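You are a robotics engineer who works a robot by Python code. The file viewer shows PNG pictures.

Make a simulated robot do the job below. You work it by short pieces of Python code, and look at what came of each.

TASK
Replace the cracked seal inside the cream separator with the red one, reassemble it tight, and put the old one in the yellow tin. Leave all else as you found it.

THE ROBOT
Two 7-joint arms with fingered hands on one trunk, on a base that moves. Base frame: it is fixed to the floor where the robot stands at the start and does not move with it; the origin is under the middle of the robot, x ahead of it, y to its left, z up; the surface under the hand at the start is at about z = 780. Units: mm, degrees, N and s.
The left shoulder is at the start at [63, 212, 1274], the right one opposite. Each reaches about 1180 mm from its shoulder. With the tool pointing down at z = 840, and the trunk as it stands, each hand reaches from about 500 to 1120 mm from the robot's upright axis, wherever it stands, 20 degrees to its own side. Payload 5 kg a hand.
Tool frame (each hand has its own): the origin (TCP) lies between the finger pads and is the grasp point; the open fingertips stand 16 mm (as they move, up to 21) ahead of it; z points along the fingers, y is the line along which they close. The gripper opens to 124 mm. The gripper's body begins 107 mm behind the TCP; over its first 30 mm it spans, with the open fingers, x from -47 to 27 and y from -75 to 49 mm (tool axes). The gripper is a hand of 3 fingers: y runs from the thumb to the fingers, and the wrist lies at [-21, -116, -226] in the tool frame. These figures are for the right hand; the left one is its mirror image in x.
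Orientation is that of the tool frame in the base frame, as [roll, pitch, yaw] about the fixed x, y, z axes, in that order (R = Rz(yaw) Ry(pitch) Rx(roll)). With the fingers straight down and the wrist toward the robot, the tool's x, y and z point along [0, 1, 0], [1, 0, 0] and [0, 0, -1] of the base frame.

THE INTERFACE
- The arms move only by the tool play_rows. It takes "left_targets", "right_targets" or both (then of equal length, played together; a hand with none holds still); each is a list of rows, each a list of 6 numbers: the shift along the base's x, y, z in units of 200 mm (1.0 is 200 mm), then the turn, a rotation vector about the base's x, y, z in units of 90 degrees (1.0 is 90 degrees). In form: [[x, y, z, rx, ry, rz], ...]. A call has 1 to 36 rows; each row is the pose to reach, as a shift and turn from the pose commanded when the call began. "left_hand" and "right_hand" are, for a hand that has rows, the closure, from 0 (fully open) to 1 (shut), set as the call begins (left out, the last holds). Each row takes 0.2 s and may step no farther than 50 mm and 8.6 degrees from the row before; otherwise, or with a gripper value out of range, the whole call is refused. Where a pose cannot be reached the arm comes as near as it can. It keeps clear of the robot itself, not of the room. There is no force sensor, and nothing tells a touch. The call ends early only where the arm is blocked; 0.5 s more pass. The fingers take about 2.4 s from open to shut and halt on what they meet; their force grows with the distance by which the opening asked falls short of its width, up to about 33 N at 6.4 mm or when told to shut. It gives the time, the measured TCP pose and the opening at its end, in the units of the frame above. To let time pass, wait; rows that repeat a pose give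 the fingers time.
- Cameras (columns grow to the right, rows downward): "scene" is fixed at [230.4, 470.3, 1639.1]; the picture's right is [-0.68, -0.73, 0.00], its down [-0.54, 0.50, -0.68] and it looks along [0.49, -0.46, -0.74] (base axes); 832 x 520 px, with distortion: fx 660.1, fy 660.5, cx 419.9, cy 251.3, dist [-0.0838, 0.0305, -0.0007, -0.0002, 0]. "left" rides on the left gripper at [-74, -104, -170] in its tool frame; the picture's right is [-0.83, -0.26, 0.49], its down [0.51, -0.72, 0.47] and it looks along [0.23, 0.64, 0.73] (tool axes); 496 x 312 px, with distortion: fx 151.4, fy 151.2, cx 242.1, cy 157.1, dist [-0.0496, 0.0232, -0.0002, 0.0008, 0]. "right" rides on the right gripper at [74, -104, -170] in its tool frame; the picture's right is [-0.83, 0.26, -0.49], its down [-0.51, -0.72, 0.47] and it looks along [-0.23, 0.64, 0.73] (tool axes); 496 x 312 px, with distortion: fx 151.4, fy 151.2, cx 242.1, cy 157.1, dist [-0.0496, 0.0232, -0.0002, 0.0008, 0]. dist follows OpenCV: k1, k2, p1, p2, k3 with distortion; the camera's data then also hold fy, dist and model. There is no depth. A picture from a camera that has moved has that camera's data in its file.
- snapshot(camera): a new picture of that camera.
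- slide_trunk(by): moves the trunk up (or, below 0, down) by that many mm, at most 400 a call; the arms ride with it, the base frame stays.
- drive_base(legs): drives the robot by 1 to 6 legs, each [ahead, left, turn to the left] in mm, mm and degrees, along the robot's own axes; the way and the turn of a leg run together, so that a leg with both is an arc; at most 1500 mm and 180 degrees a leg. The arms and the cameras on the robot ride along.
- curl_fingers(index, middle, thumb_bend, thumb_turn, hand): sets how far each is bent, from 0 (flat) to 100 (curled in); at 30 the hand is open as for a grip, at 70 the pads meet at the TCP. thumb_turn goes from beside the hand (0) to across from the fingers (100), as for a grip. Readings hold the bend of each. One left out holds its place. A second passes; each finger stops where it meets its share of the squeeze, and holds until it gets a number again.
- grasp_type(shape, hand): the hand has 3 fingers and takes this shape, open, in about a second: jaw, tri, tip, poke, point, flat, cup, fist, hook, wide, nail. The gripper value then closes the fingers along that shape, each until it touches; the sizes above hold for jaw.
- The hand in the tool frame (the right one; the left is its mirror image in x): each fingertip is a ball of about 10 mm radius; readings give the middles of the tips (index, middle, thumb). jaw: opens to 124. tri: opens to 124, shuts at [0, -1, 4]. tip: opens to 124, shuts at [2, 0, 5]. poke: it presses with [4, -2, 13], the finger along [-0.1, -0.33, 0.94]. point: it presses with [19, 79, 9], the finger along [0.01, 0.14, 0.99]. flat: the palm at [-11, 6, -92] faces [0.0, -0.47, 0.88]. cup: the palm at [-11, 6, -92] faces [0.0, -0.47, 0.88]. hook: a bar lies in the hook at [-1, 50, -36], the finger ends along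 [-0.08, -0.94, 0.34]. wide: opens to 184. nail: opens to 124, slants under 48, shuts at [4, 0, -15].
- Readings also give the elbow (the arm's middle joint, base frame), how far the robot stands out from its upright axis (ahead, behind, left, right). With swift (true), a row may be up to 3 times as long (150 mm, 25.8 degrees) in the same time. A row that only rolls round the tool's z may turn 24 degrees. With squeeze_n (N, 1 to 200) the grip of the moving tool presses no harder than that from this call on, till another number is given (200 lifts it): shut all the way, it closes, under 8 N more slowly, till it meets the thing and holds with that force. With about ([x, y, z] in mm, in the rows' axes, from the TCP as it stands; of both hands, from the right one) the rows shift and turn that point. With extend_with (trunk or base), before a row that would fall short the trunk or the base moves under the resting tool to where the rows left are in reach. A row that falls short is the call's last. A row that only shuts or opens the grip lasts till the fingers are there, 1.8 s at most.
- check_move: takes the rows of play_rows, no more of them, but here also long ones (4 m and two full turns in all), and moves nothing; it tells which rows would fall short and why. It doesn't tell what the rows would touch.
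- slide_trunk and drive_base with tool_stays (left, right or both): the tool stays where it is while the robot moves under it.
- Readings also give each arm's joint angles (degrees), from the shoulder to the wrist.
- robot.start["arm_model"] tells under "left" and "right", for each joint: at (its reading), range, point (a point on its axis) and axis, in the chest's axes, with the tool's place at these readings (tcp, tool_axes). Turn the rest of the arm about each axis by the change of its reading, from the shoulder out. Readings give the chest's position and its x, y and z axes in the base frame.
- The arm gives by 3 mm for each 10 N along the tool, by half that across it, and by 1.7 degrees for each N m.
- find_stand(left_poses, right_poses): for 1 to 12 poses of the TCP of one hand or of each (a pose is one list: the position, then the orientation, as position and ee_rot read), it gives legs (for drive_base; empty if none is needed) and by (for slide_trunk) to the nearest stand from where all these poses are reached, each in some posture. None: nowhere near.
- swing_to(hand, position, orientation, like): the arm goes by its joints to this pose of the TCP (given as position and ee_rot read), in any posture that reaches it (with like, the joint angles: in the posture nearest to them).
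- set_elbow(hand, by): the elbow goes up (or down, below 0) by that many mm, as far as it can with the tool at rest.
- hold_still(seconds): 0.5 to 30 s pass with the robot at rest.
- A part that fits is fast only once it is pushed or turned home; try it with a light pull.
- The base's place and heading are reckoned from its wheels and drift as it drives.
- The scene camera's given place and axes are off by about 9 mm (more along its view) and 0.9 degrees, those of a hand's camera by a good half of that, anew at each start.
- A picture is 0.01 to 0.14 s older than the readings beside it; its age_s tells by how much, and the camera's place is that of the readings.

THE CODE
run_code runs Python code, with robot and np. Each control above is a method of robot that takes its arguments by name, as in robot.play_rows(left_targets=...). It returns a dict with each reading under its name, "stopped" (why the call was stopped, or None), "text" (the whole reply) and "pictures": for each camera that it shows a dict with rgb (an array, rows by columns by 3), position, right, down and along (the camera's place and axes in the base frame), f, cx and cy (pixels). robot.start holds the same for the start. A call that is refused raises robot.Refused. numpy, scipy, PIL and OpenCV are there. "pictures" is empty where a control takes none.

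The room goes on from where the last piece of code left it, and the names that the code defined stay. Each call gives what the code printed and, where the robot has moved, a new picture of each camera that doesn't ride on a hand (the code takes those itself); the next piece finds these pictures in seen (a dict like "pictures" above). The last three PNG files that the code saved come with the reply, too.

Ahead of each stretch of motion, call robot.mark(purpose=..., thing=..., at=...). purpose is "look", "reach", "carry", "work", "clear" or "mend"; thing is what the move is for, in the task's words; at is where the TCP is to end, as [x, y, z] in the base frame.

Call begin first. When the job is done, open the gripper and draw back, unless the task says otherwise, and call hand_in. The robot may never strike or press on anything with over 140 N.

Request:
begin()

```text
The code runs in /workdir/runs/start0.
clock: 0.0
left_position: [703.9, 98.5, 933.9]
left_ee_rot: [179.9, 0.0, 90.0]
left_opening: 123.7
left_shape: jaw
left_bend: [30.0, 30.0, 30.0, 97.0]
left_fingertips: [[-9.1, 71.3, 4.7], [16.2, 69.9, 4.5], [0.0, -72.0, 2.1]]
left_joint angles: [50.4, 10.7, -20.0, 116.6, 6.4, -102.8, 23.2]
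left_elbow: [303.8, 288.0, 865.5]
right_position: [588.1, -444.4, 1040.2]
right_ee_rot: [180.0, 0.0, 90.0]
right_opening: 123.6
right_shape: jaw
right_bend: [30.0, 30.0, 30.0, 97.0]
right_fingertips: [[8.5, 71.0, 3.9], [-15.4, 71.8, 5.0], [-0.1, -72.3, 1.9]]
right_joint angles: [18.3, 82.5, 9.0, 126.1, 63.8, -66.9, 38.1]
right_elbow: [95.1, -687.3, 1215.5]
trunk travel left (down, up): [-465.0, 98.0]
robot x, y, heading: [2.0, -0.9, -0.0]
stands out: [800.0, 260.0, 365.0, 773.0]
chest position: [45.6, 0.1, 1281.6]
chest axes: [[0.9132, 0.0, -0.4076], [0.0, 1.0, 0.0], [0.4076, 0.0, 0.9132]]
at 0 s; pictures: scene
```

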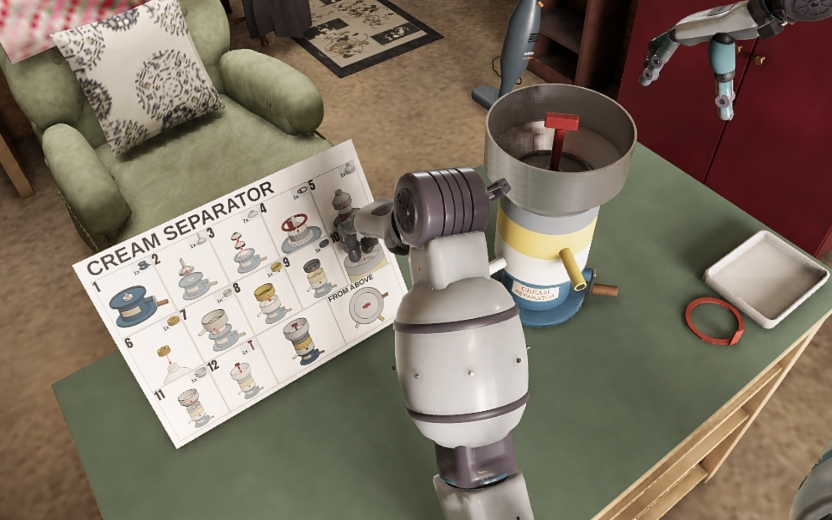

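```python
import numpy as np, cv2, os, json
from PIL import Image
print(robot.start.keys())
print(robot.start['arm_model'])
S={}
for c in ['scene','left','right']:
    r=robot.snapshot(camera=c)
    p=r['pictures'][c]
    S[c]=p
    print(c,{k:v for k,v in p.items() if k!='rgb'})
    im=Image.fromarray(p['rgb'])
    im=im.resize((im.width*(2 if c=='scene' else 3),im.height*(2 if c=='scene' else 3)),Image.LANCZOS)
    im.save(f'{c}0.png')
print(r['text'])
```

```text
dict_keys(['stopped', 'text', 'clock', 'left_position', 'left_ee_rot', 'left_opening', 'left_shape', 'left_bend', 'left_fingertips', 'left_joint angles', 'left_elbow', 'right_position', 'right_ee_rot', 'right_opening', 'right_shape', 'right_bend', 'right_fingertips', 'right_joint angles', 'right_elbow', 'trunk travel left (down, up)', 'robot x, y, heading', 'stands out', 'chest position', 'chest axes', 'pictures', 'arm_model'])
{'left': {'at': [50.39, 10.69, -20.01, 116.61, 6.36, -102.8, 23.17], 'range': [[-66.0, 170.0], [-23.0, 147.0], [-147.0, 147.0], [2.0, 144.0], [-164.0, 164.0], [-115.0, 115.0], [-172.0, 172.0]], 'point': [[20.0, 127.9, 0.0], [20.0, 211.7, 0.0], [128.6, 238.3, -89.9], [405.4, 288.4, -275.2], [474.1, 234.7, -158.3], [546.2, 119.5, 109.5], [594.3, 119.5, 82.8]], 'axis': [[0.0, -1.0, 0.0], [0.6376, 0.0, 0.7704], [-0.757, -0.1854, 0.6265], [-0.0839, -0.9233, -0.3747], [-0.2402, 0.3837, -0.8917], [-0.1905, -0.9193, -0.3443], [-0.875, 0.0, 0.4841]], 'slides': [False, False, False, False, False, False, False], 'tcp': [743.8, 98.1, -49.3], 'tool_axes': [[0.0, 1.0, 0.0], [0.9132, 0.0, 0.4075], [0.4075, 0.0, -0.9132]]}, 'right': {'at': [18.32, 82.5, 9.04, 126.14, 63.81, -66.9, 38.15], 'range': [[-66.0, 170.0], [-23.0, 147.0], [-147.0, 147.0], [2.0, 144.0], [-164.0, 164.0], [-115.0, 115.0], [-172.0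, 172.0]], 'point': [[20.0, -128.0, 0.0], [20.0, -211.7, 0.0], [25.9, -354.0, -17.8], [71.5, -686.8, -42.9], [189.5, -635.7, 25.9], [397.8, -465.1, 159.0], [445.9, -465.1, 132.4]], 'axis': [[0.0, -1.0, 0.0], [-0.9493, 0.0, -0.3143], [0.041, -0.9914, -0.124], [-0.4569, -0.129, 0.8801], [0.6934, 0.5681, 0.4432], [0.2984, -0.7863, 0.5411], [0.8753, -0.0006, -0.4836]], 'slides': [False, False, False, False, False, False, False], 'tcp': [595.5, -443.9, 0.3], 'tool_axes': [[0.0004, 1.0, -0.0005], [0.913, -0.0002, 0.408], [0.408, -0.0006, -0.913]]}}
scene {'position': array([ 230.4,  470.3, 1639.1]), 'right': array([-0.6838, -0.7296,  0.    ]), 'down': array([-0.5371,  0.5034, -0.6769]), 'along': array([ 0.4939, -0.4629, -0.7361]), 'f': 660.1, 'cx': 419.9, 'cy': 251.3, 'fy': 660.5, 'dist': array([-0.0838,  0.0305, -0.0007, -0.0002,  0.    ]), 'model': 'radial', 'age_s': 0.127}
left {'position': array([ 600.3,   25.2, 1104.7]), 'right': array([-0.2627, -0.8297, -0.4925]), 'down': array([-0.7202,  0.5083, -0.4721]), 'along': array([ 0.642 ,  0.2306, -0.7311]), 'f': 151.4, 'cx': 242.1, 'cy': 157.1, 'fy': 151.2, 'dist': array([-0.0496,  0.0232, -0.0002,  0.0008,  0.    ]), 'model': 'radial', 'age_s': 0.044}
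right {'position': array([ 484.4, -369.3, 1210.2]), 'right': array([ 0.2601, -0.8309,  0.492 ]), 'down': array([-0.7219, -0.5056, -0.4723]), 'along': array([ 0.6412, -0.2323, -0.7314]), 'f': 151.4, 'cx': 242.1, 'cy': 157.1, 'fy': 151.2, 'dist': array([-0.0496,  0.0232, -0.0002,  0.0008,  0.    ]), 'model': 'radial', 'age_s': 0.044}
taken
at 0 s; pictures: scene0.png, left0.png, right0.png
```

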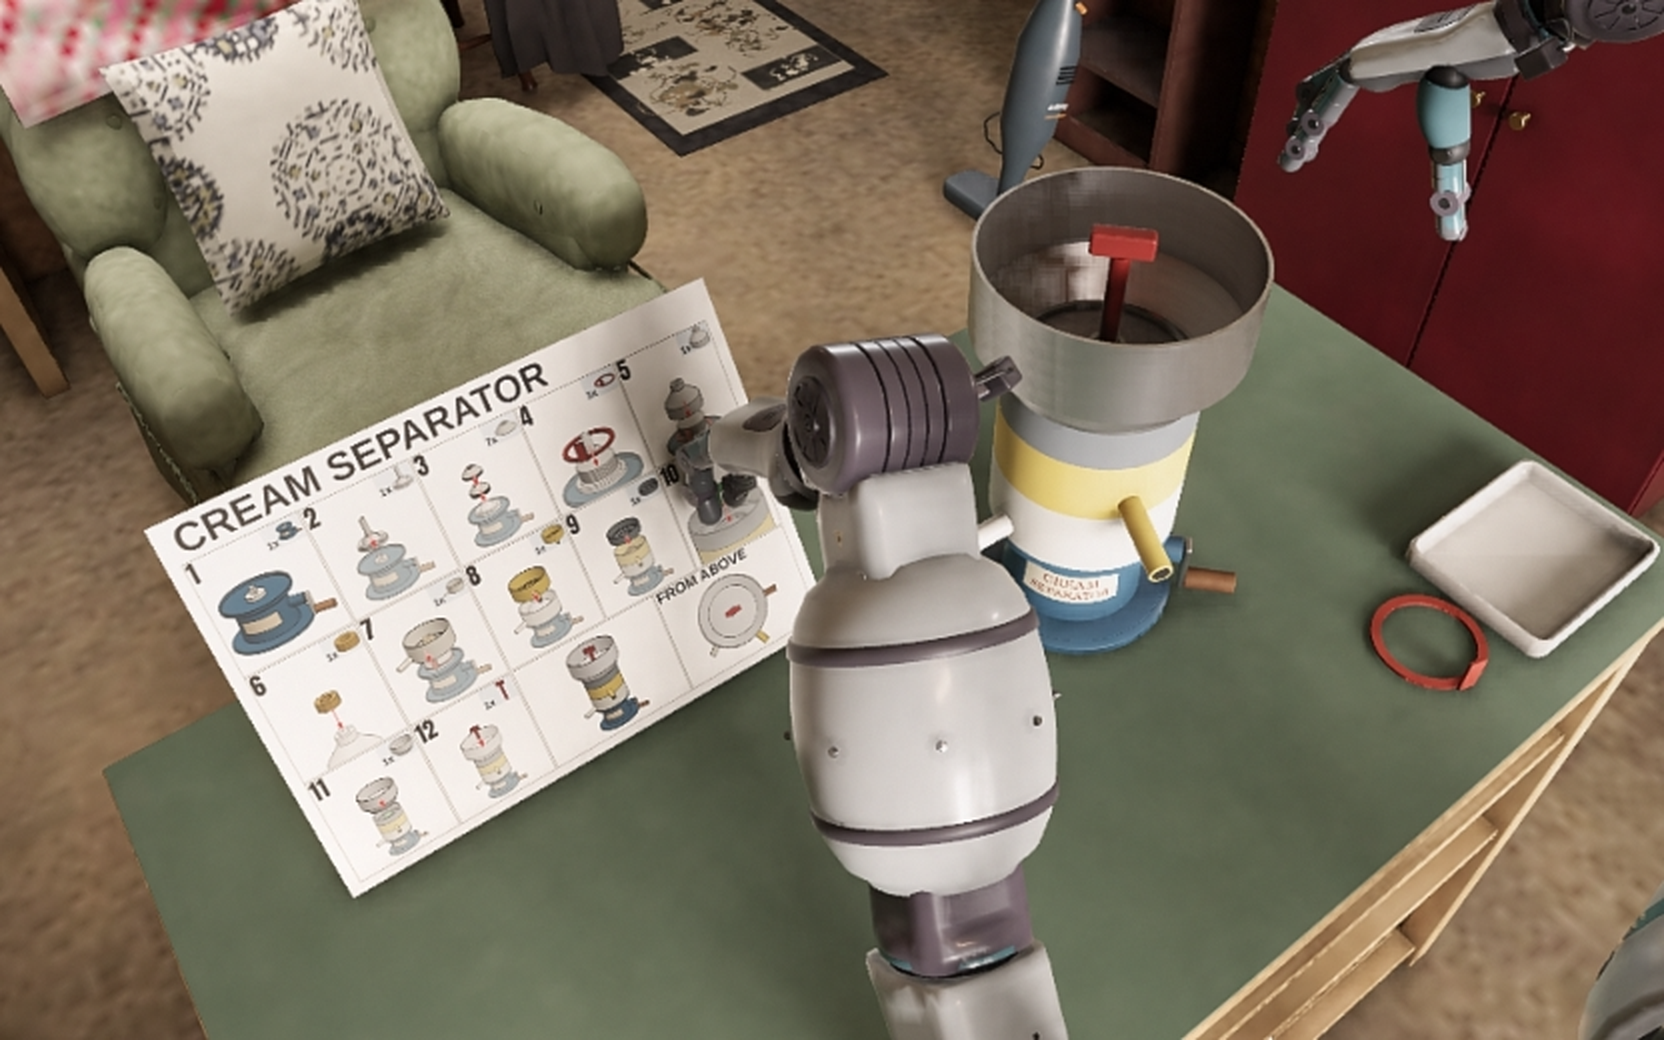

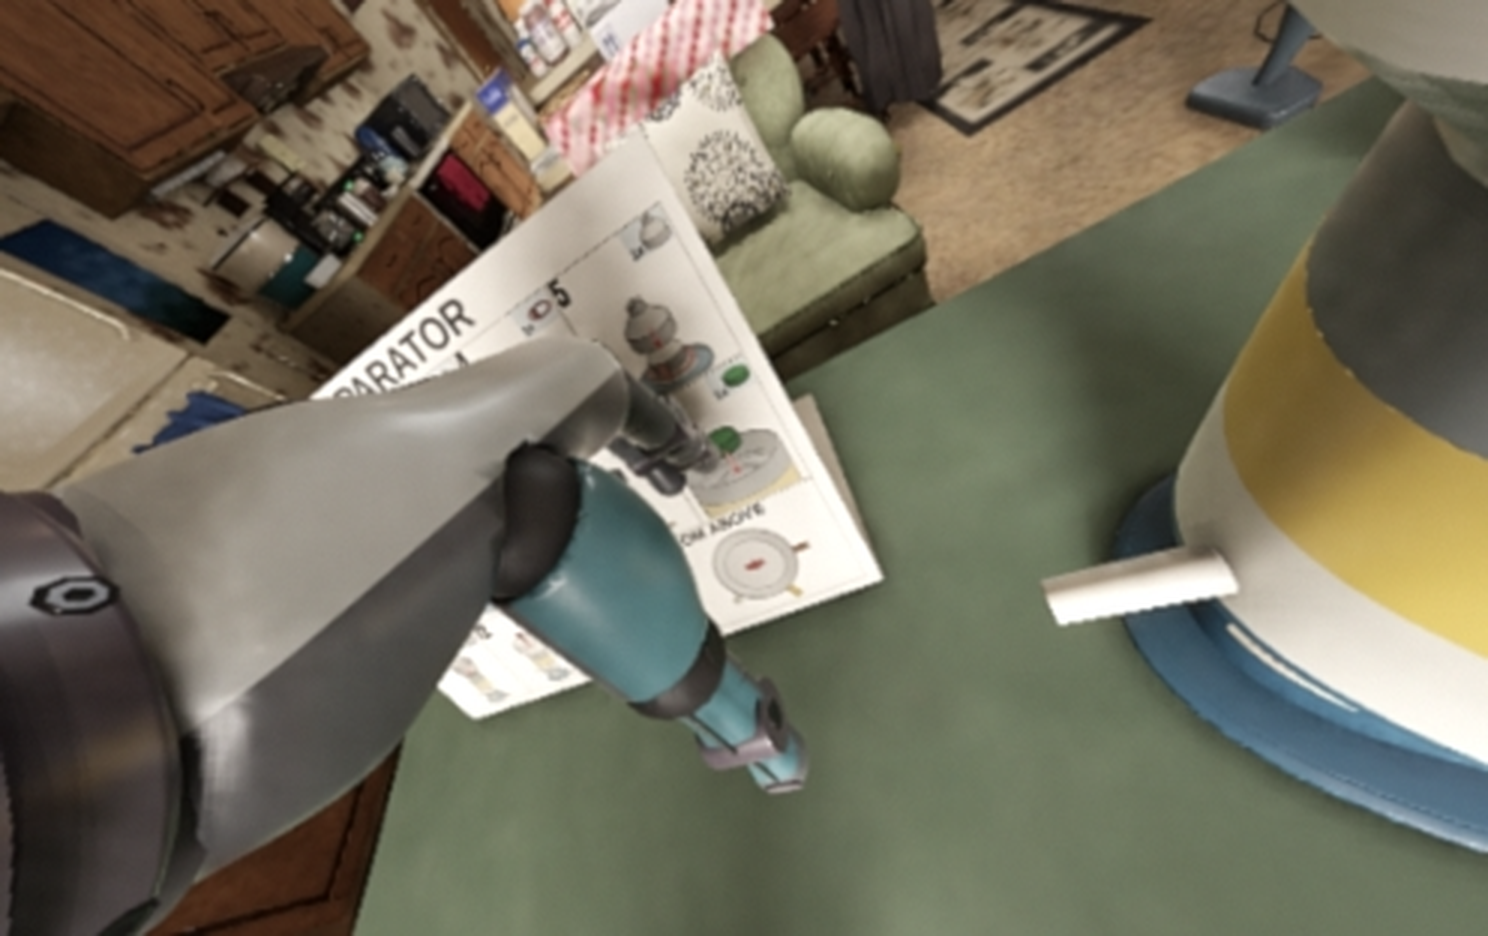

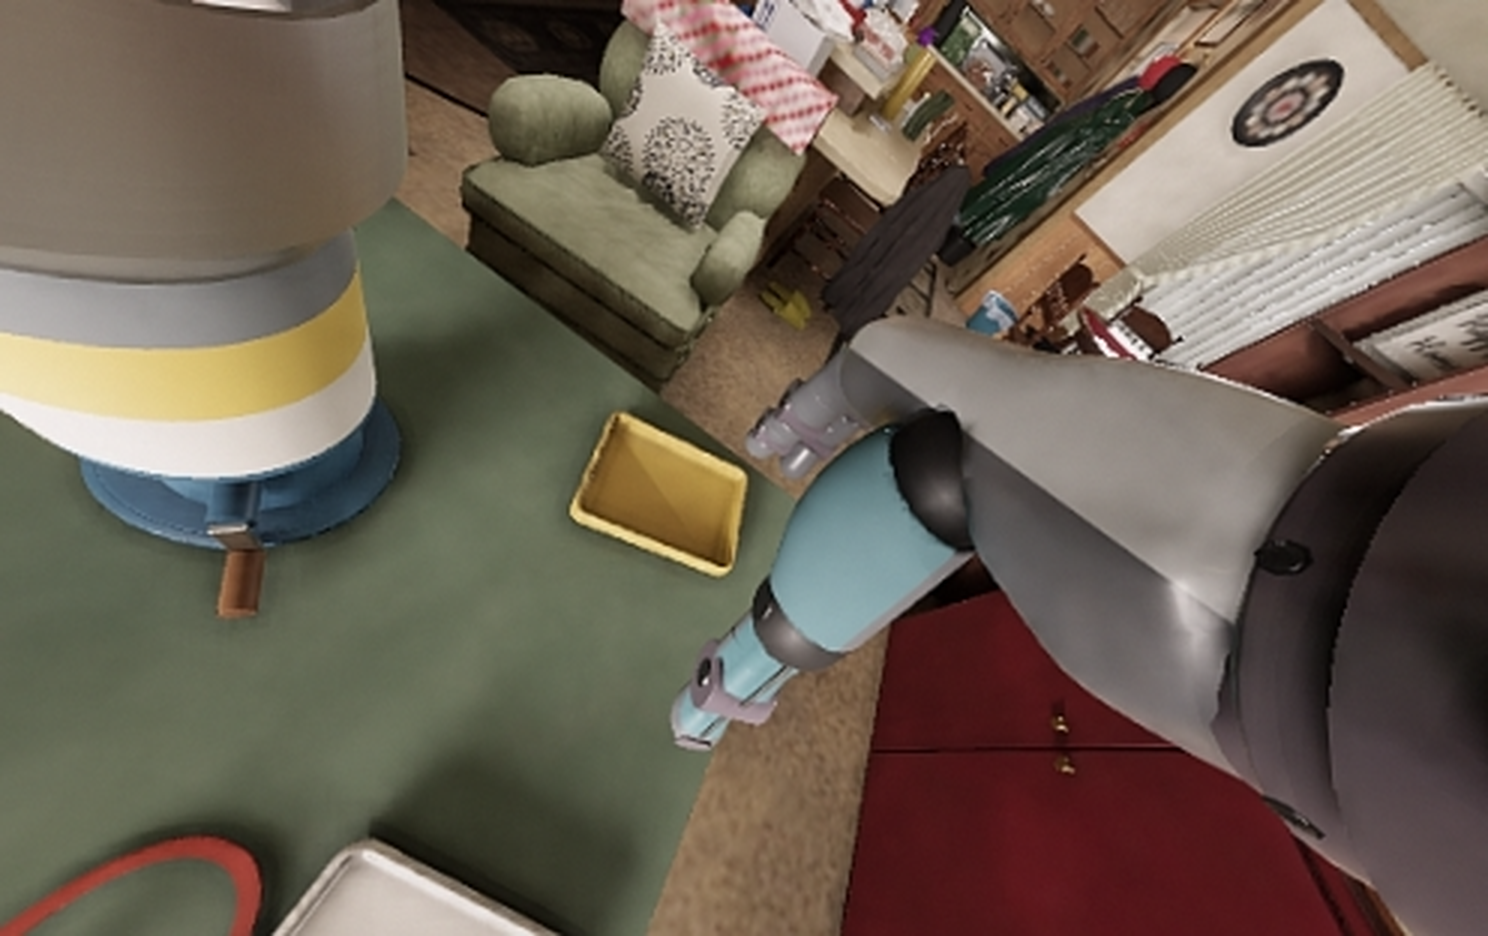

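```python
from scipy.spatial.transform import Rotation as Rot
from scipy.optimize import least_squares
def KD(p):
    return np.array([[p['f'],0,p['cx']],[0,p['fy'],p['cy']],[0,0,1.]]), np.array(p['dist'],float)
def CR(p):
    R=np.array([p['right'],p['down'],p['along']],float)
    u,s,vt=np.linalg.svd(R); return u@vt
def ray(p,uv):
    K,D=KD(p)
    uv=np.array(uv,float).reshape(-1,1,2)
    n=cv2.undistortPointsIter(uv,K,D,None,None,(cv2.TERM_CRITERIA_COUNT|cv2.TERM_CRITERIA_EPS,50,1e-9)).reshape(-1,2)
    d=np.c_[n,np.ones(len(n))]@CR(p)
    return d/np.linalg.norm(d,axis=1)[:,None]
def atz(p,uv,z):
    d=ray(p,uv); o=np.array(p['position'],float)
    return (o+d*((z-o[2])/d[:,2])[:,None]).squeeze()
def proj(p,X):
    K,D=KD(p); X=np.array(X,float).reshape(-1,3)
    c=(X-np.array(p['position']))@CR(p).T
    uv,_=cv2.projectPoints(c,np.zeros(3),np.zeros(3),K,D)
    return uv.reshape(-1,2)
def tri(obs):
    A=np.zeros((3,3));b=np.zeros(3)
    for p,uv in obs:
        d=ray(p,uv)[0];M=np.eye(3)-np.outer(d,d);A+=M;b+=M@np.array(p['position'])
    X=np.linalg.solve(A,b)
    return X,[np.round(proj(p,X)[0]-uv,1) for p,uv in obs]
def crop(p,box,k,name,grid=0,curves=None,pts=None):
    x0,y0,x1,y1=box
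    im=np.array(Image.fromarray(p['rgb']).crop(box).resize(((x1-x0)*k,(y1-y0)*k),Image.BICUBIC))
    f=lambda uv:((np.array(uv,float)-[x0,y0]+0.5)*k-0.5)
    if grid:
        for x in range((x0//grid+1)*grid,x1,grid):
            X=int(f([x,0])[0]); cv2.line(im,(X,0),(X,10),(0,255,255),1); cv2.putText(im,str(x),(X-12,22),0,0.4,(0,255,255),1)
            for y in range((y0//grid+1)*grid,y1,grid):
                Y=int(f([0,y])[1]); cv2.circle(im,(X,Y),1,(0,255,255),-1)
        for y in range((y0//grid+1)*grid,y1,grid):
            Y=int(f([0,y])[1]); cv2.line(im,(0,Y),(10,Y),(0,255,255),1); cv2.putText(im,str(y),(12,Y+4),0,0.4,(0,255,255),1)
    for c in (curves or []):
        q=f(proj(p,c))
        if np.abs(q).max()<1e5: cv2.polylines(im,[np.round(q*8).astype(np.int32)],False,(0,255,0),1,cv2.LINE_AA,3)
    for c in (pts or []):
        q=f(proj(p,c))[0]
        cv2.drawMarker(im,(int(round(q[0])),int(round(q[1]))),(255,0,255),cv2.MARKER_CROSS,12,1)
    Image.fromarray(im).save(name)
def circ(c,r,z=None,n=90):
    t=np.linspace(0,2*np.pi,n)
    return np.c_[c[0]+r*np.cos(t),c[1]+r*np.sin(t),np.full(n,c[2] if z is None else z)]
p=S['scene']
src=np.float32([[72.5,264],[351.5,139],[424,305],[177.5,448]])
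H=cv2.getPerspectiveTransform(src,np.float32([[0,0],[1800,0],[1800,1300],[0,1300]]))
Image.fromarray(cv2.warpPerspective(p['rgb'],H,(1800,1300),flags=cv2.INTER_CUBIC)).save('man.png')
crop(p,(460,60,680,340),5,'sep.png',20)
crop(p,(660,210,832,370),7,'ring.png',20)
```

```text
at 0 s; pictures: man.png, sep.png, ring.png
```

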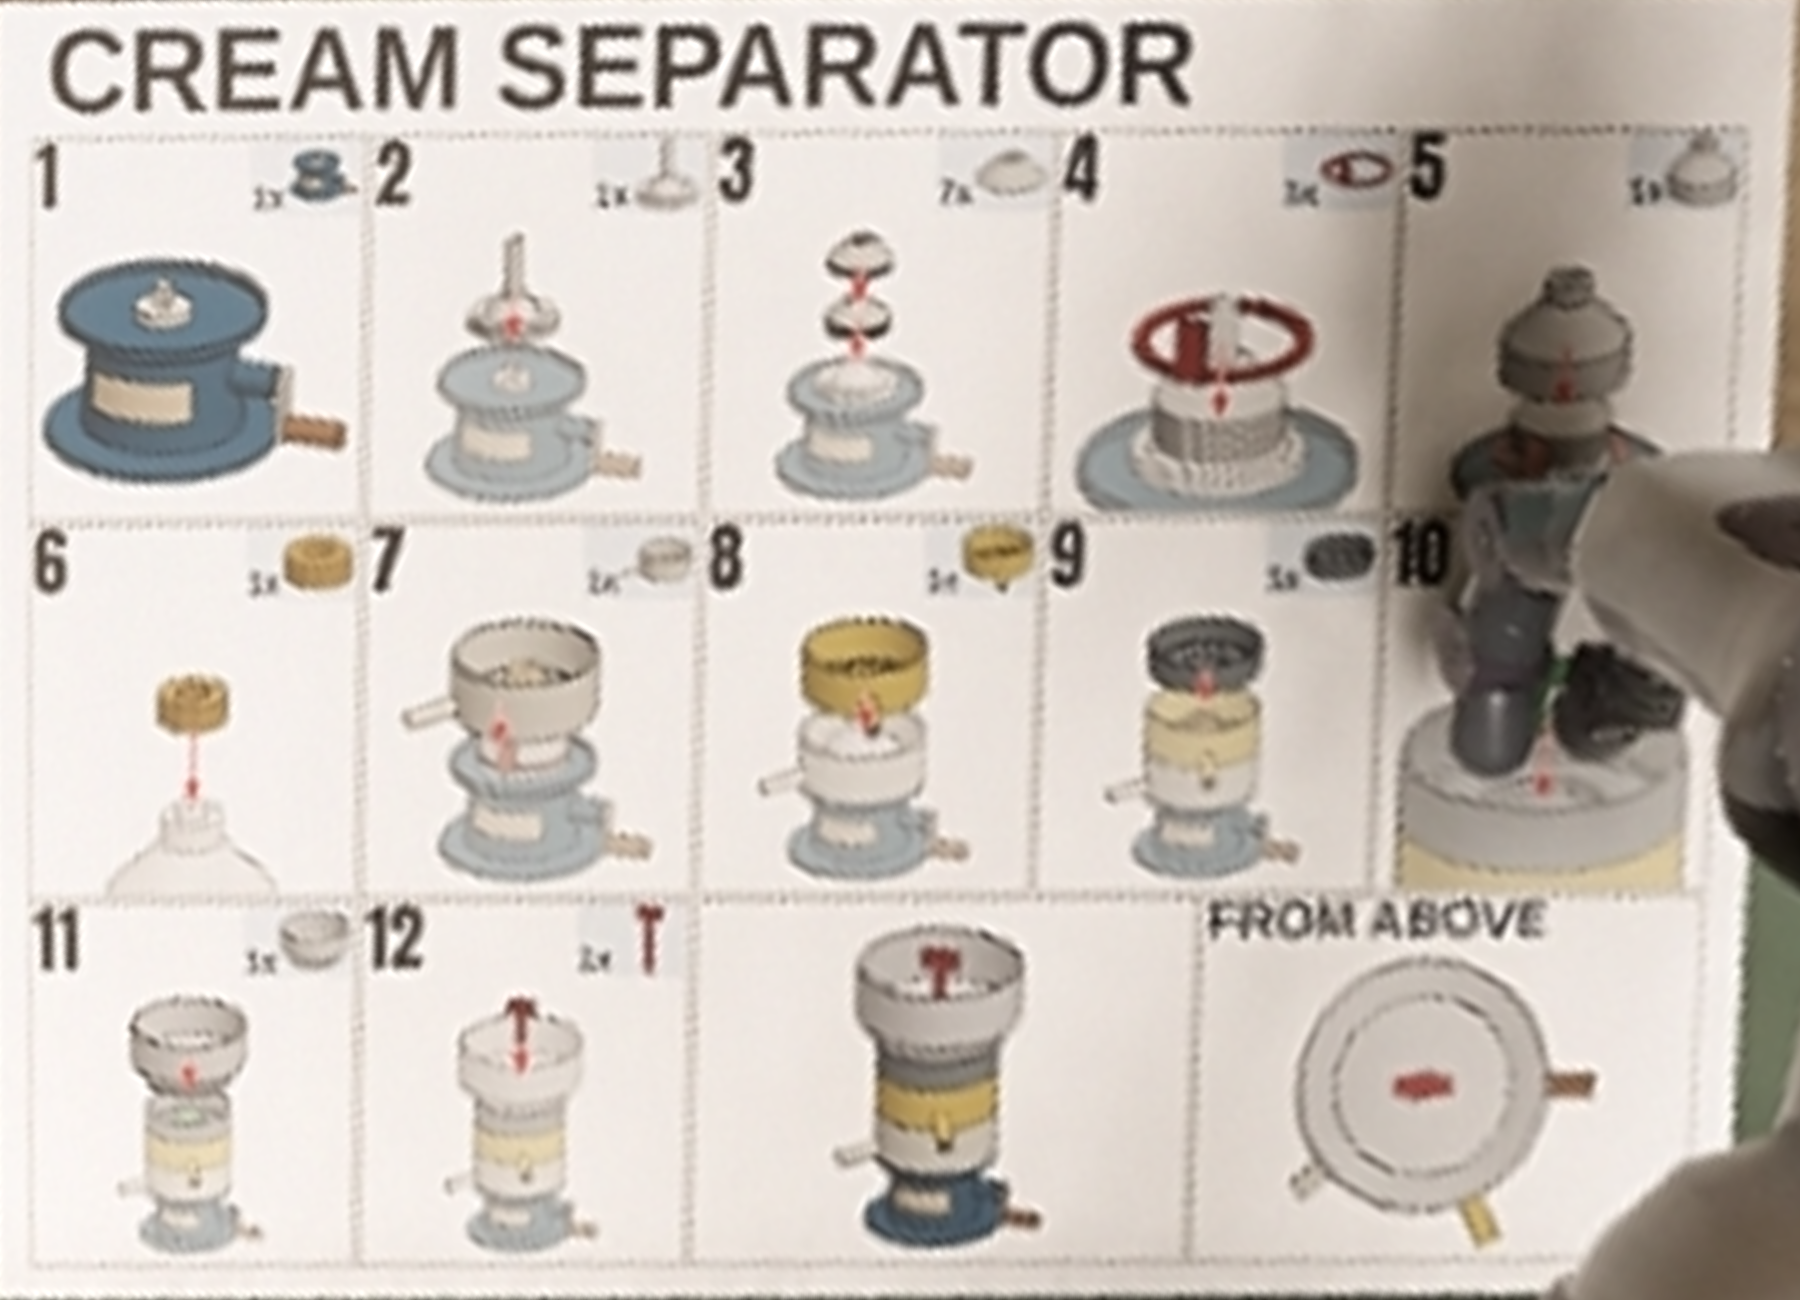

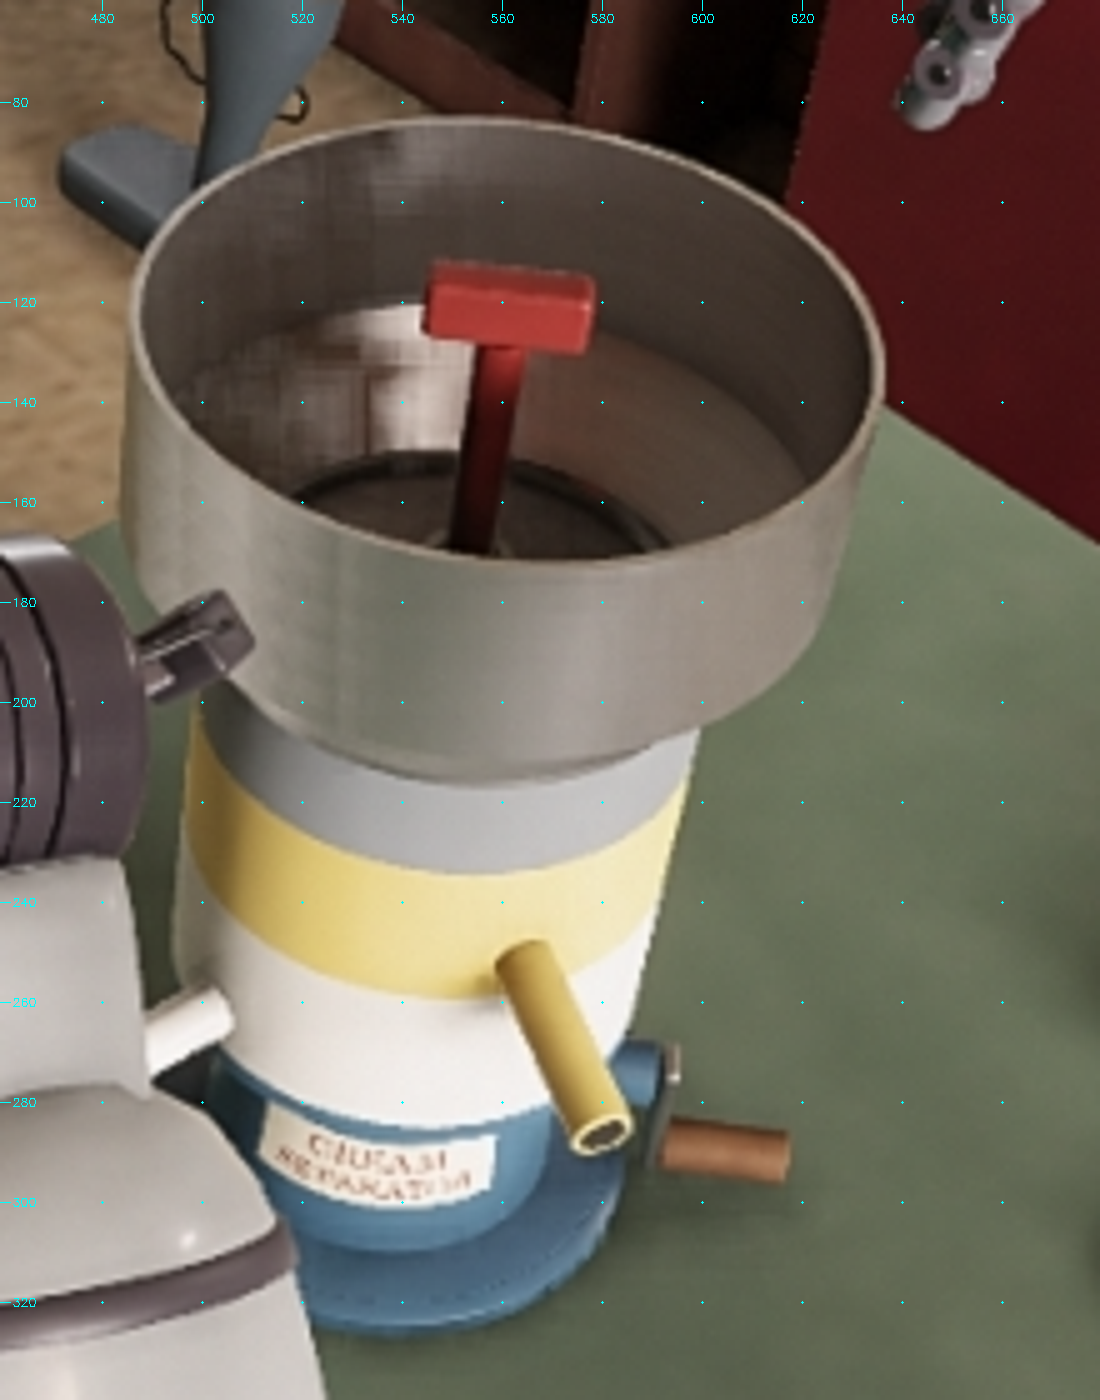

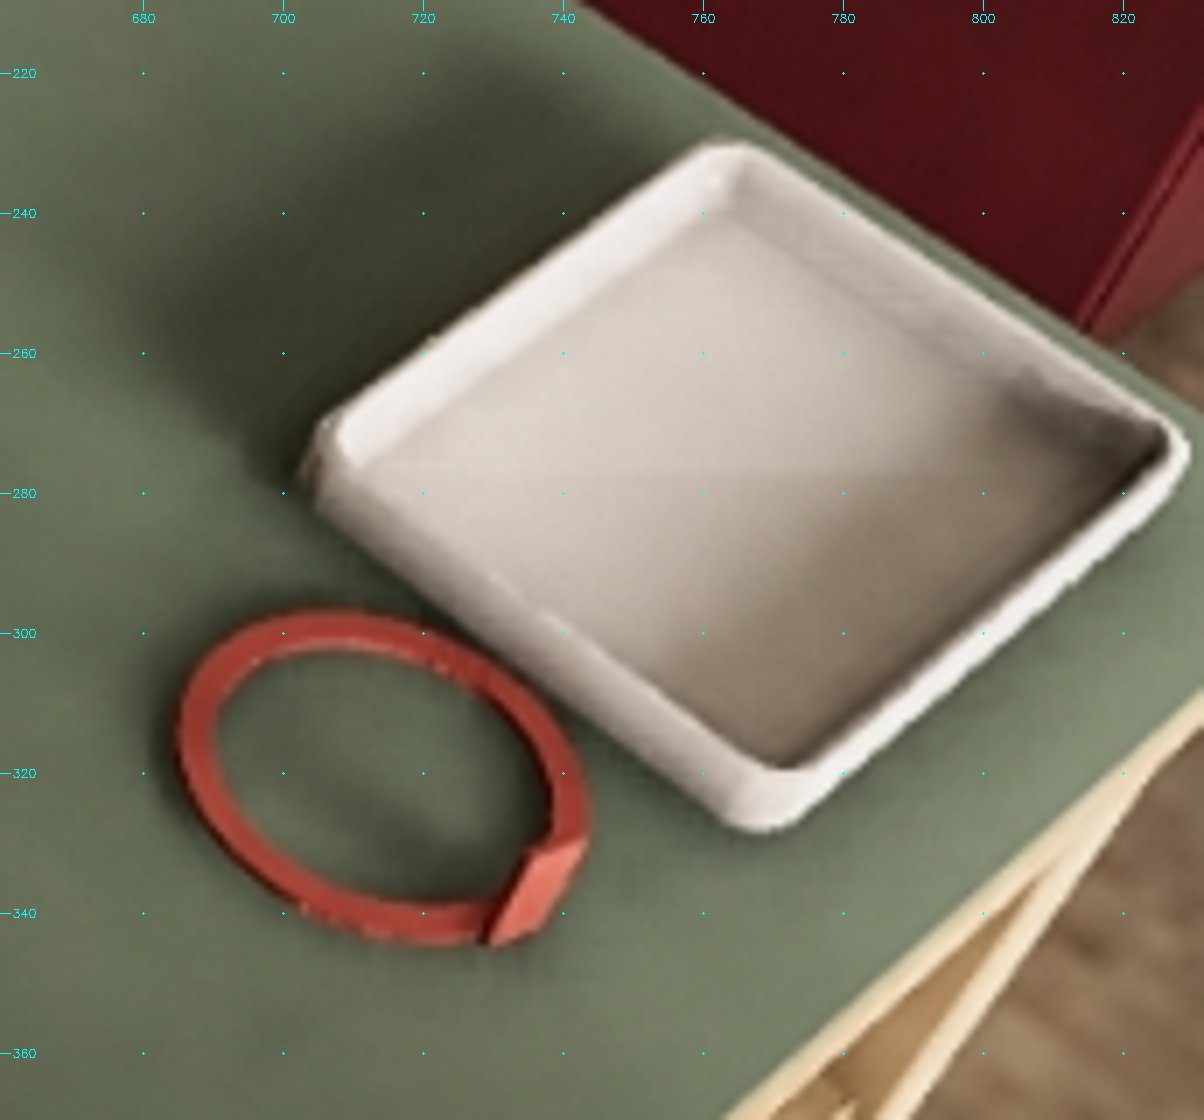

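```python
def snap(c,n=4):
    ims=[]
    for i in range(n):
        p=robot.snapshot(camera=c)['pictures'][c]; ims.append(p['rgb'].astype(float))
    p=dict(p); p['rgb']=np.clip(np.mean(ims,0)+0.5,0,255).astype(np.uint8); p['sd']=float(np.std(ims,0).mean())
    return p
for c in S: S[c]=snap(c,6); print(c,S[c]['sd'],S[c]['position'])
crop(S['right'],(0,0,260,220),6,'r.png',20)
crop(S['left'],(330,0,496,312),5,'l.png',20)
crop(S['left'],(200,50,310,220),8,'l2.png',20)
print(atz(S['scene'],[[715,321],[540,300],[177,448],[832,275],[635,140],[52,385],[615,520]],780))
print(atz(S['right'],[[220,165],[80,150]],780))
```

```text
scene 0.6629340086710954 [ 230.4  470.3 1639.1]
left 4.093181209914074 [ 600.3   25.2 1104.7]
right 6.209945529408099 [ 484.4 -369.3 1210.2]
[[ 363.20344157 -316.36475461  780.        ]
 [ 590.22220957 -140.35923506  780.        ]
 [ 766.15491455  436.79331627  780.        ]
 [ 268.46110963 -560.74392252  780.        ]
 [ 728.58483106 -621.4363035   780.        ]
 [ 988.18695951  528.92061931  780.        ]
 [ 284.65278237   70.11318085  780.        ]]
[[ 778.15528109 -440.63676571  780.        ]
 [ 618.25118379 -125.88466469  780.        ]]
at 0 s; pictures: r.png, l.png, l2.png
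```

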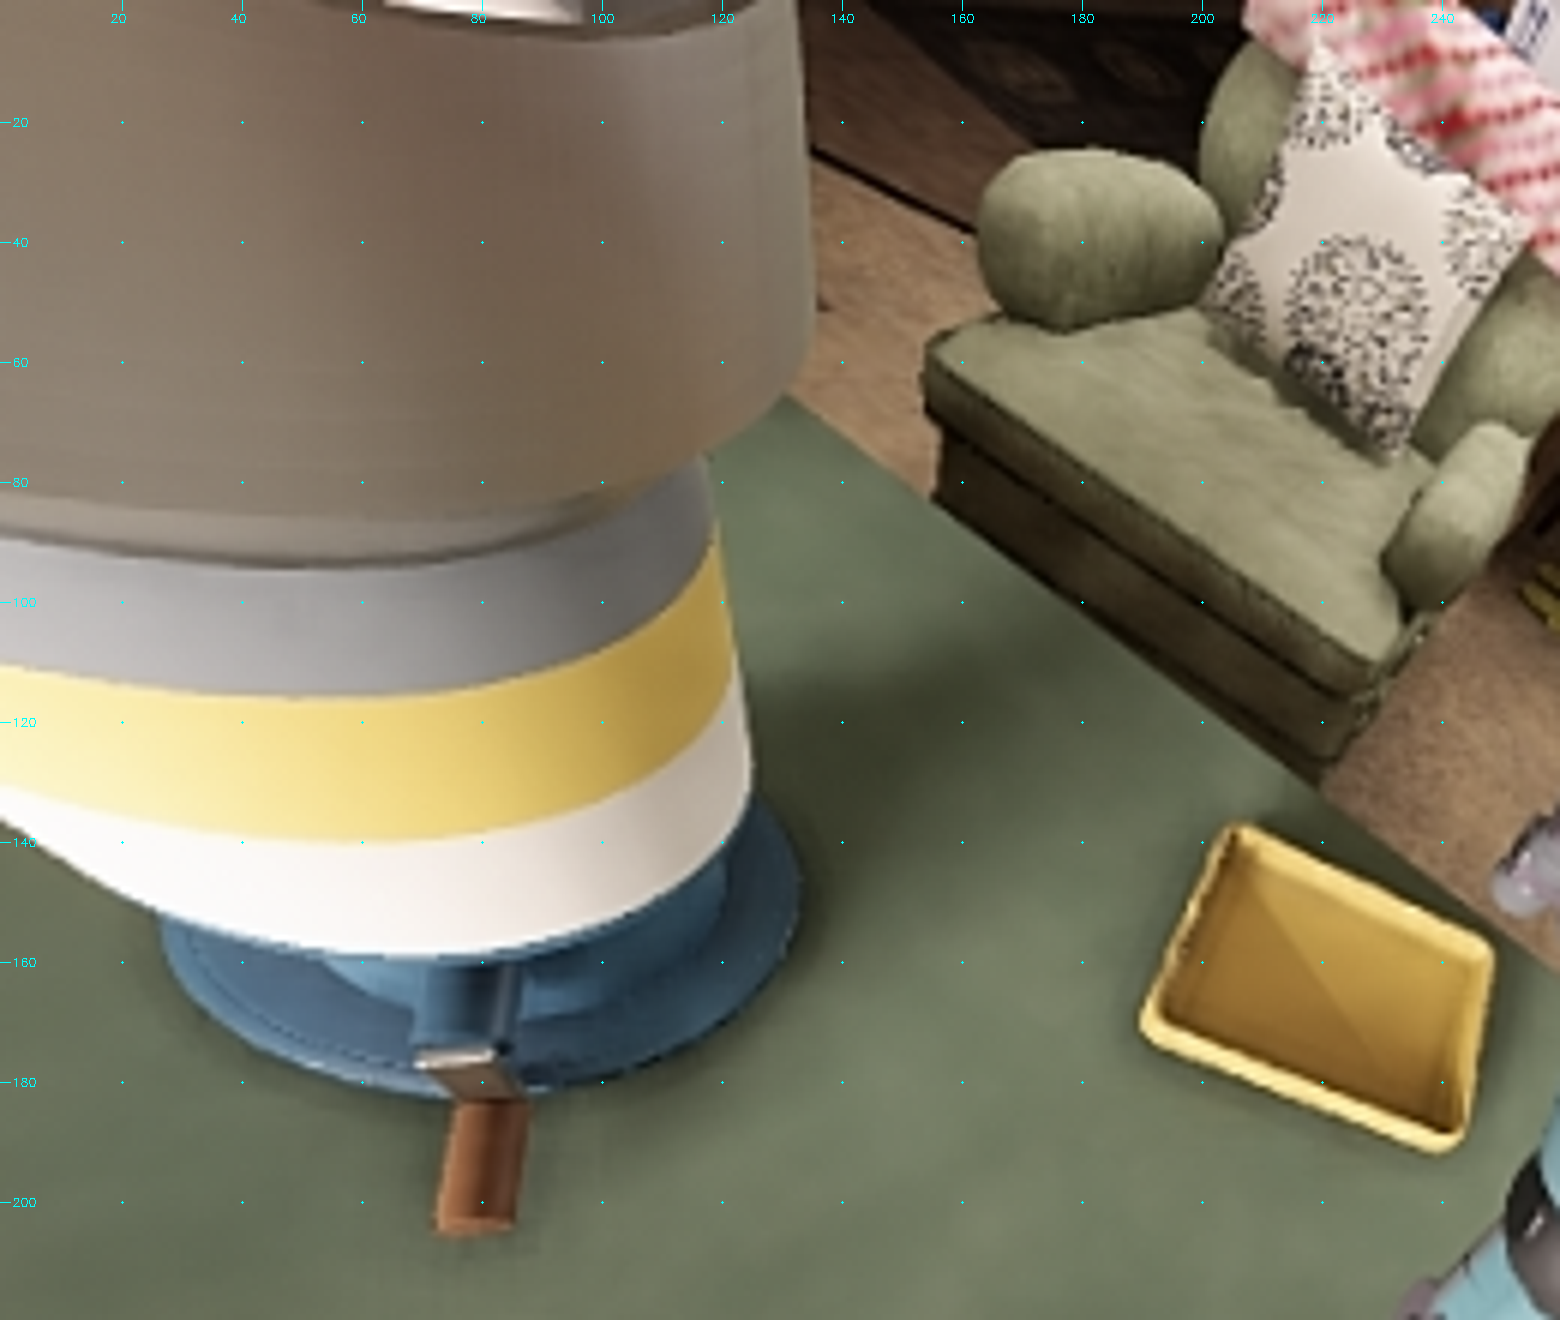

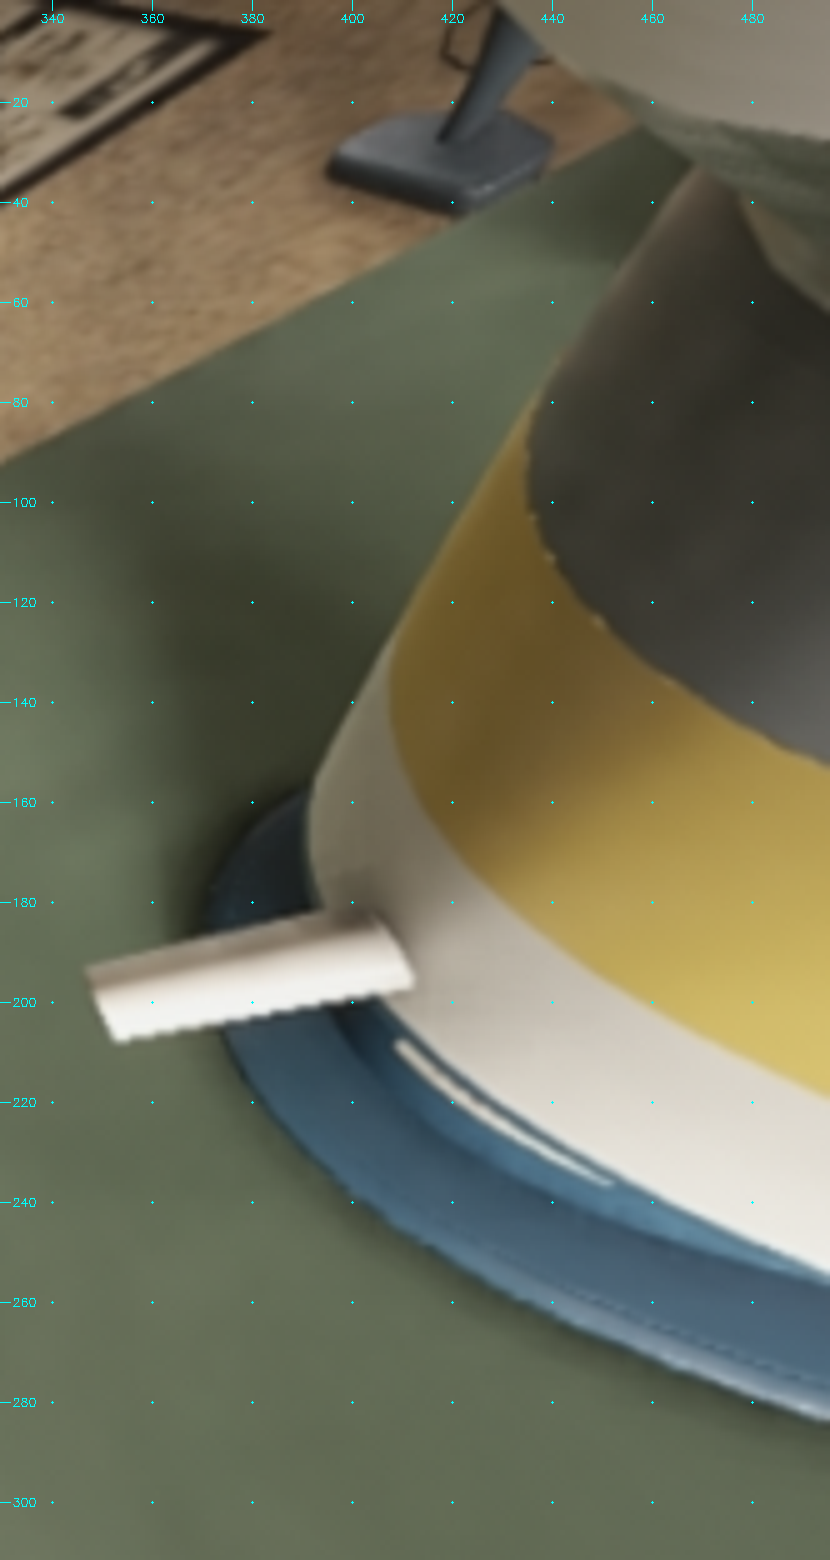

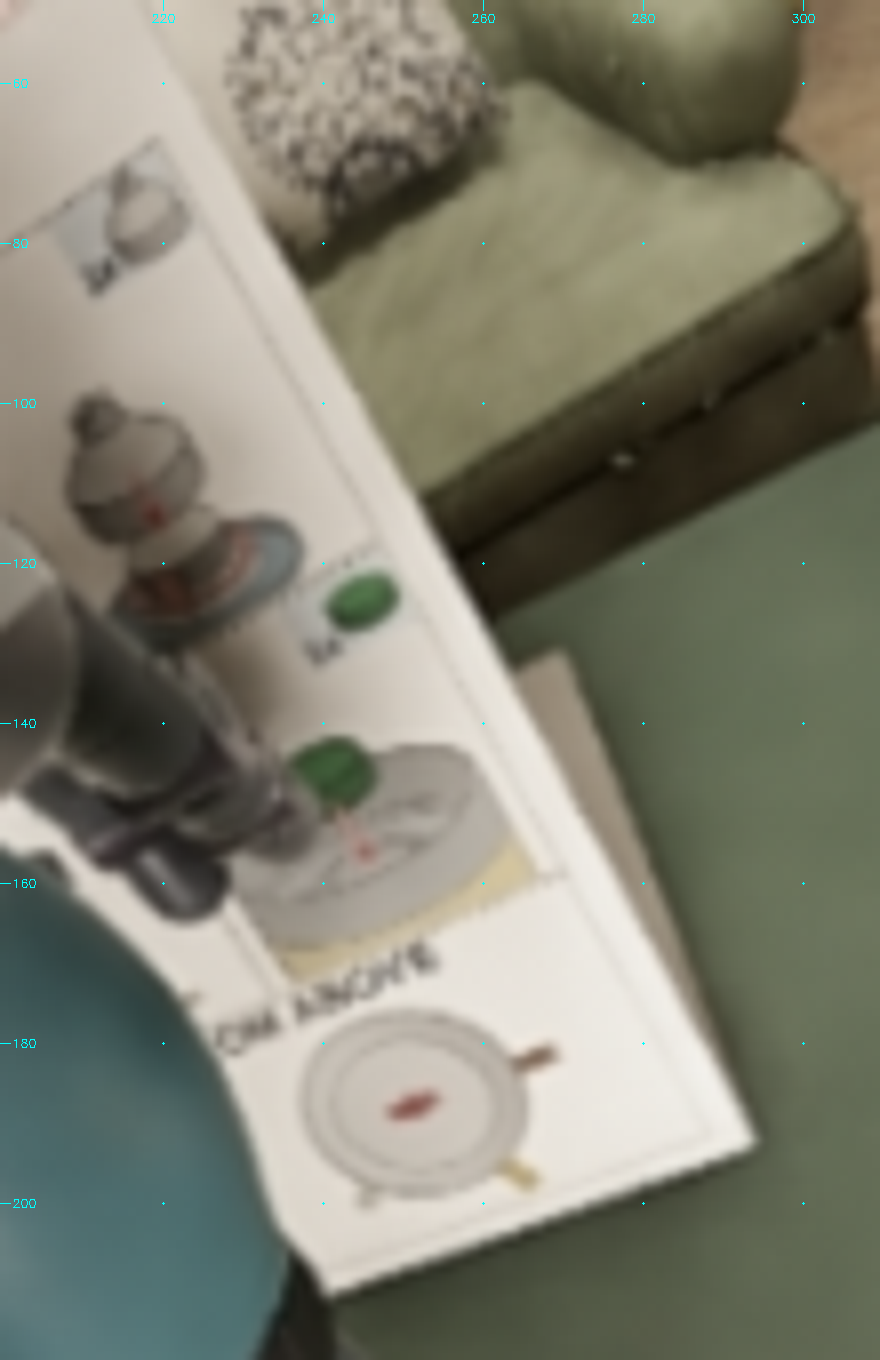

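```python
def c2uv(o,k,pts): return np.array(o)+(np.array(pts,float)+0.5)/k-0.5
CAL={'scene':np.zeros(6),'left':np.zeros(6),'right':np.zeros(6)}
def cal(p,c=None,x=None):
    c=c or p['cam']
    x=CAL[c] if x is None else x
    R=CR(p); q=dict(p)
    q['position']=np.array(p['position'])+x[:3]@R
    R2=Rot.from_rotvec(np.radians(x[3:])).as_matrix()@R
    q['right'],q['down'],q['along']=R2
    return q
for c in S: S[c]['cam']=c
def circ_res(p,uv,cx,cy,r,z):
    # signed pixel distance of points to projected circle
    P=atz(p,uv,z).reshape(-1,3)
    t=np.arctan2(P[:,1]-cy,P[:,0]-cx)
    for i in range(3):
        f=lambda t:proj(p,np.c_[cx+r*np.cos(t),cy+r*np.sin(t),np.full(len(t),z)])
        a=f(t); d=(f(t+1e-4)-a)/1e-4
        t=t+np.clip(((uv-a)*d).sum(1)/(d*d).sum(1),-0.3,0.3)
    a=f(t); d=(f(t+1e-4)-a); d/=np.linalg.norm(d,axis=1)[:,None]
    e=uv-a
    return e[:,0]*d[:,1]-e[:,1]*d[:,0]
def cyl_res(p,uv,cx,cy,r):
    d=ray(p,uv); o=np.array(p['position'])
    n=np.c_[-d[:,1],d[:,0]]; n/=np.linalg.norm(n,axis=1)[:,None]
    dist=np.abs(n@(np.array([cx,cy])-o[:2]))
    L=np.linalg.norm(np.array([cx,cy])-o[:2])/np.linalg.norm(d[:,:2],axis=1)
    return (dist-r)/L*p['f']
sc=lambda pts:c2uv((460,60),5,pts); rc=lambda pts:c2uv((0,0),6,pts); lc=lambda pts:c2uv((330,0),5,pts)
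OB=[('scene','rim',sc([(128,300),(470,116),(884,365),(200,187),(700,163),(820,252),(540,565),(300,514),(750,532),(170,412)])),
('scene','gy',sc([(210,735),(300,830),(480,874),(620,845),(680,795)])),
('scene','yw',sc([(195,865),(300,970),(440,999),(620,940)])),
('scene','wb',sc([(250,1065),(430,1128),(540,1110)])),
('scene','base',sc([(400,1335),(520,1310),(600,1245)])),
('scene','tb',sc([(160,610),(750,700),(810,645)])),
('right','gy',rc([(20,667),(170,690),(340,699),(520,677),(650,620),(705,555)])),
('right','yw',rc([(20,792),(180,828),(350,842),(540,817),(680,755)])),
('right','wb',rc([(120,895),(250,940),(400,957),(560,935),(690,870),(745,800)])),
('right','base',rc([(165,950),(250,1040),(400,1093),(600,1078),(740,1010),(803,900)])),
('right','tb',rc([(20,493),(200,512),(380,520),(600,490),(780,398)])),
('right','rim',rc([(450,18),(600,40),(700,27)])),
('left','gy',lc([(527,470),(550,560),(600,625),(700,703),(820,765)])),
('left','yw',lc([(390,700),(420,800),(500,900),(650,1005),(820,1095)])),
('left','wb',lc([(309,840),(450,1060),(620,1183),(820,1272)])),
('left','base',lc([(205,920),(250,1085),(400,1232),(600,1342),(820,1418)])),
]
CY=[('scene','R',sc([(187,760),(175,930),(695,750),(645,970)])),('right','R',rc([(712,490),(745,730)])),('left','R',lc([(660,210),(470,505),(340,735)])),
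('scene','Rt',sc([(123,450),(860,490)])),('right','Rt',rc([(803,30),(813,250)]))]
names=['cx','cy','R','Rt','Rb','z_rim','z_gy','z_yw','z_wb','z_tb']
x0=np.r_[600,-130,80,108,90,1120,980,930,880,1060,np.zeros(18)]
def res(x):
    v=dict(zip(names,x)); cs={c:cal(S[c],c,x[10+6*i:16+6*i]) for i,c in enumerate(['scene','left','right'])}
    out=[]
    for c,n,uv in OB:
        r={'rim':v['Rt'],'tb':v['Rt'],'base':v['Rb']}.get(n,v['R']); z=781 if n=='base' else v['z_'+n]
        out+=list(circ_res(cs[c],uv,v['cx'],v['cy'],r,z)/0.5)
    for c,n,uv in CY: out+=list(cyl_res(cs[c],uv,v['cx'],v['cy'],v[n])/0.5)
    out+=list(x[10:]/np.r_[5,5,7,.5,.5,.5,3,3,4,.3,.3,.3,3,3,4,.3,.3,.3])
    return np.array(out)
s=least_squares(res,x0,loss='soft_l1')
sd=np.sqrt(np.diag(np.linalg.inv(s.jac.T@s.jac)))
for n,a,b in zip(names,s.x,sd): print(n,round(a,1),round(b,1))
print(s.x[10:].reshape(3,6).round(2)); print(np.round(s.fun*.5,1))
for i,c in enumerate(['scene','left','right']): CAL[c]=s.x[10+6*i:16+6*i].copy()
```

```text
cx 620.8 4.2
cy -138.7 3.2
R 73.8 0.6
Rt 99.0 0.8
Rb 83.6 0.8
z_rim 1117.2 2.3
z_gy 983.7 1.7
z_yw 932.2 1.5
z_wb 873.4 1.5
z_tb 1051.8 2.1
[[ -0.63   3.66 -11.35  -0.15   0.78  -1.16]
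 [  0.9   -5.42   6.74  -0.03  -0.15   0.3 ]
 [ -2.38   3.19   0.32   0.49   0.33   0.17]]
[-0.8  0.1  0.3 -0.4  0.1  1.9  0.5 -0.3  0.   0.4  0.7  0.1  0.2 -0.6
 -0.7 -0.4 -1.2 -0.1  1.   1.2  0.2 -0.5  0.2  0.1 -0.2  0.3  0.1 -0.4
  0.  -0.1 -0.1  0.   0.3  0.2 -0.1 -0.1 -0.   0.4 -0.4  0.  -0.4 -0.4
  0.2  0.6 -0.  -0.   0.8 -0.   0.4 -0.1 -1.1  0.1  0.  -0.5  0.1  0.2
  1.1 -0.5 -0.1  0.3 -0.2 -0.2 -0.1  0.2  0.1  0.1 -0.1  0.5 -0.  -0.1
  0.9 -1.  -0.2 -0.3  0.4 -0.3 -0.7  0.5  0.2 -0.3 -0.4  0.1  0.1 -0.1
  0.2  0.   0.  -0.   0.2  0.3 -0.  -0.1  0.4 -0.8 -0.1  0.8 -1.2  0.2
 -0.9  0.8 -0.  -0.2  0.5 -0.4  0.5  0.   0.8  0.5  0.3]
at 0 s; pictures: none, as the robot has not moved
```

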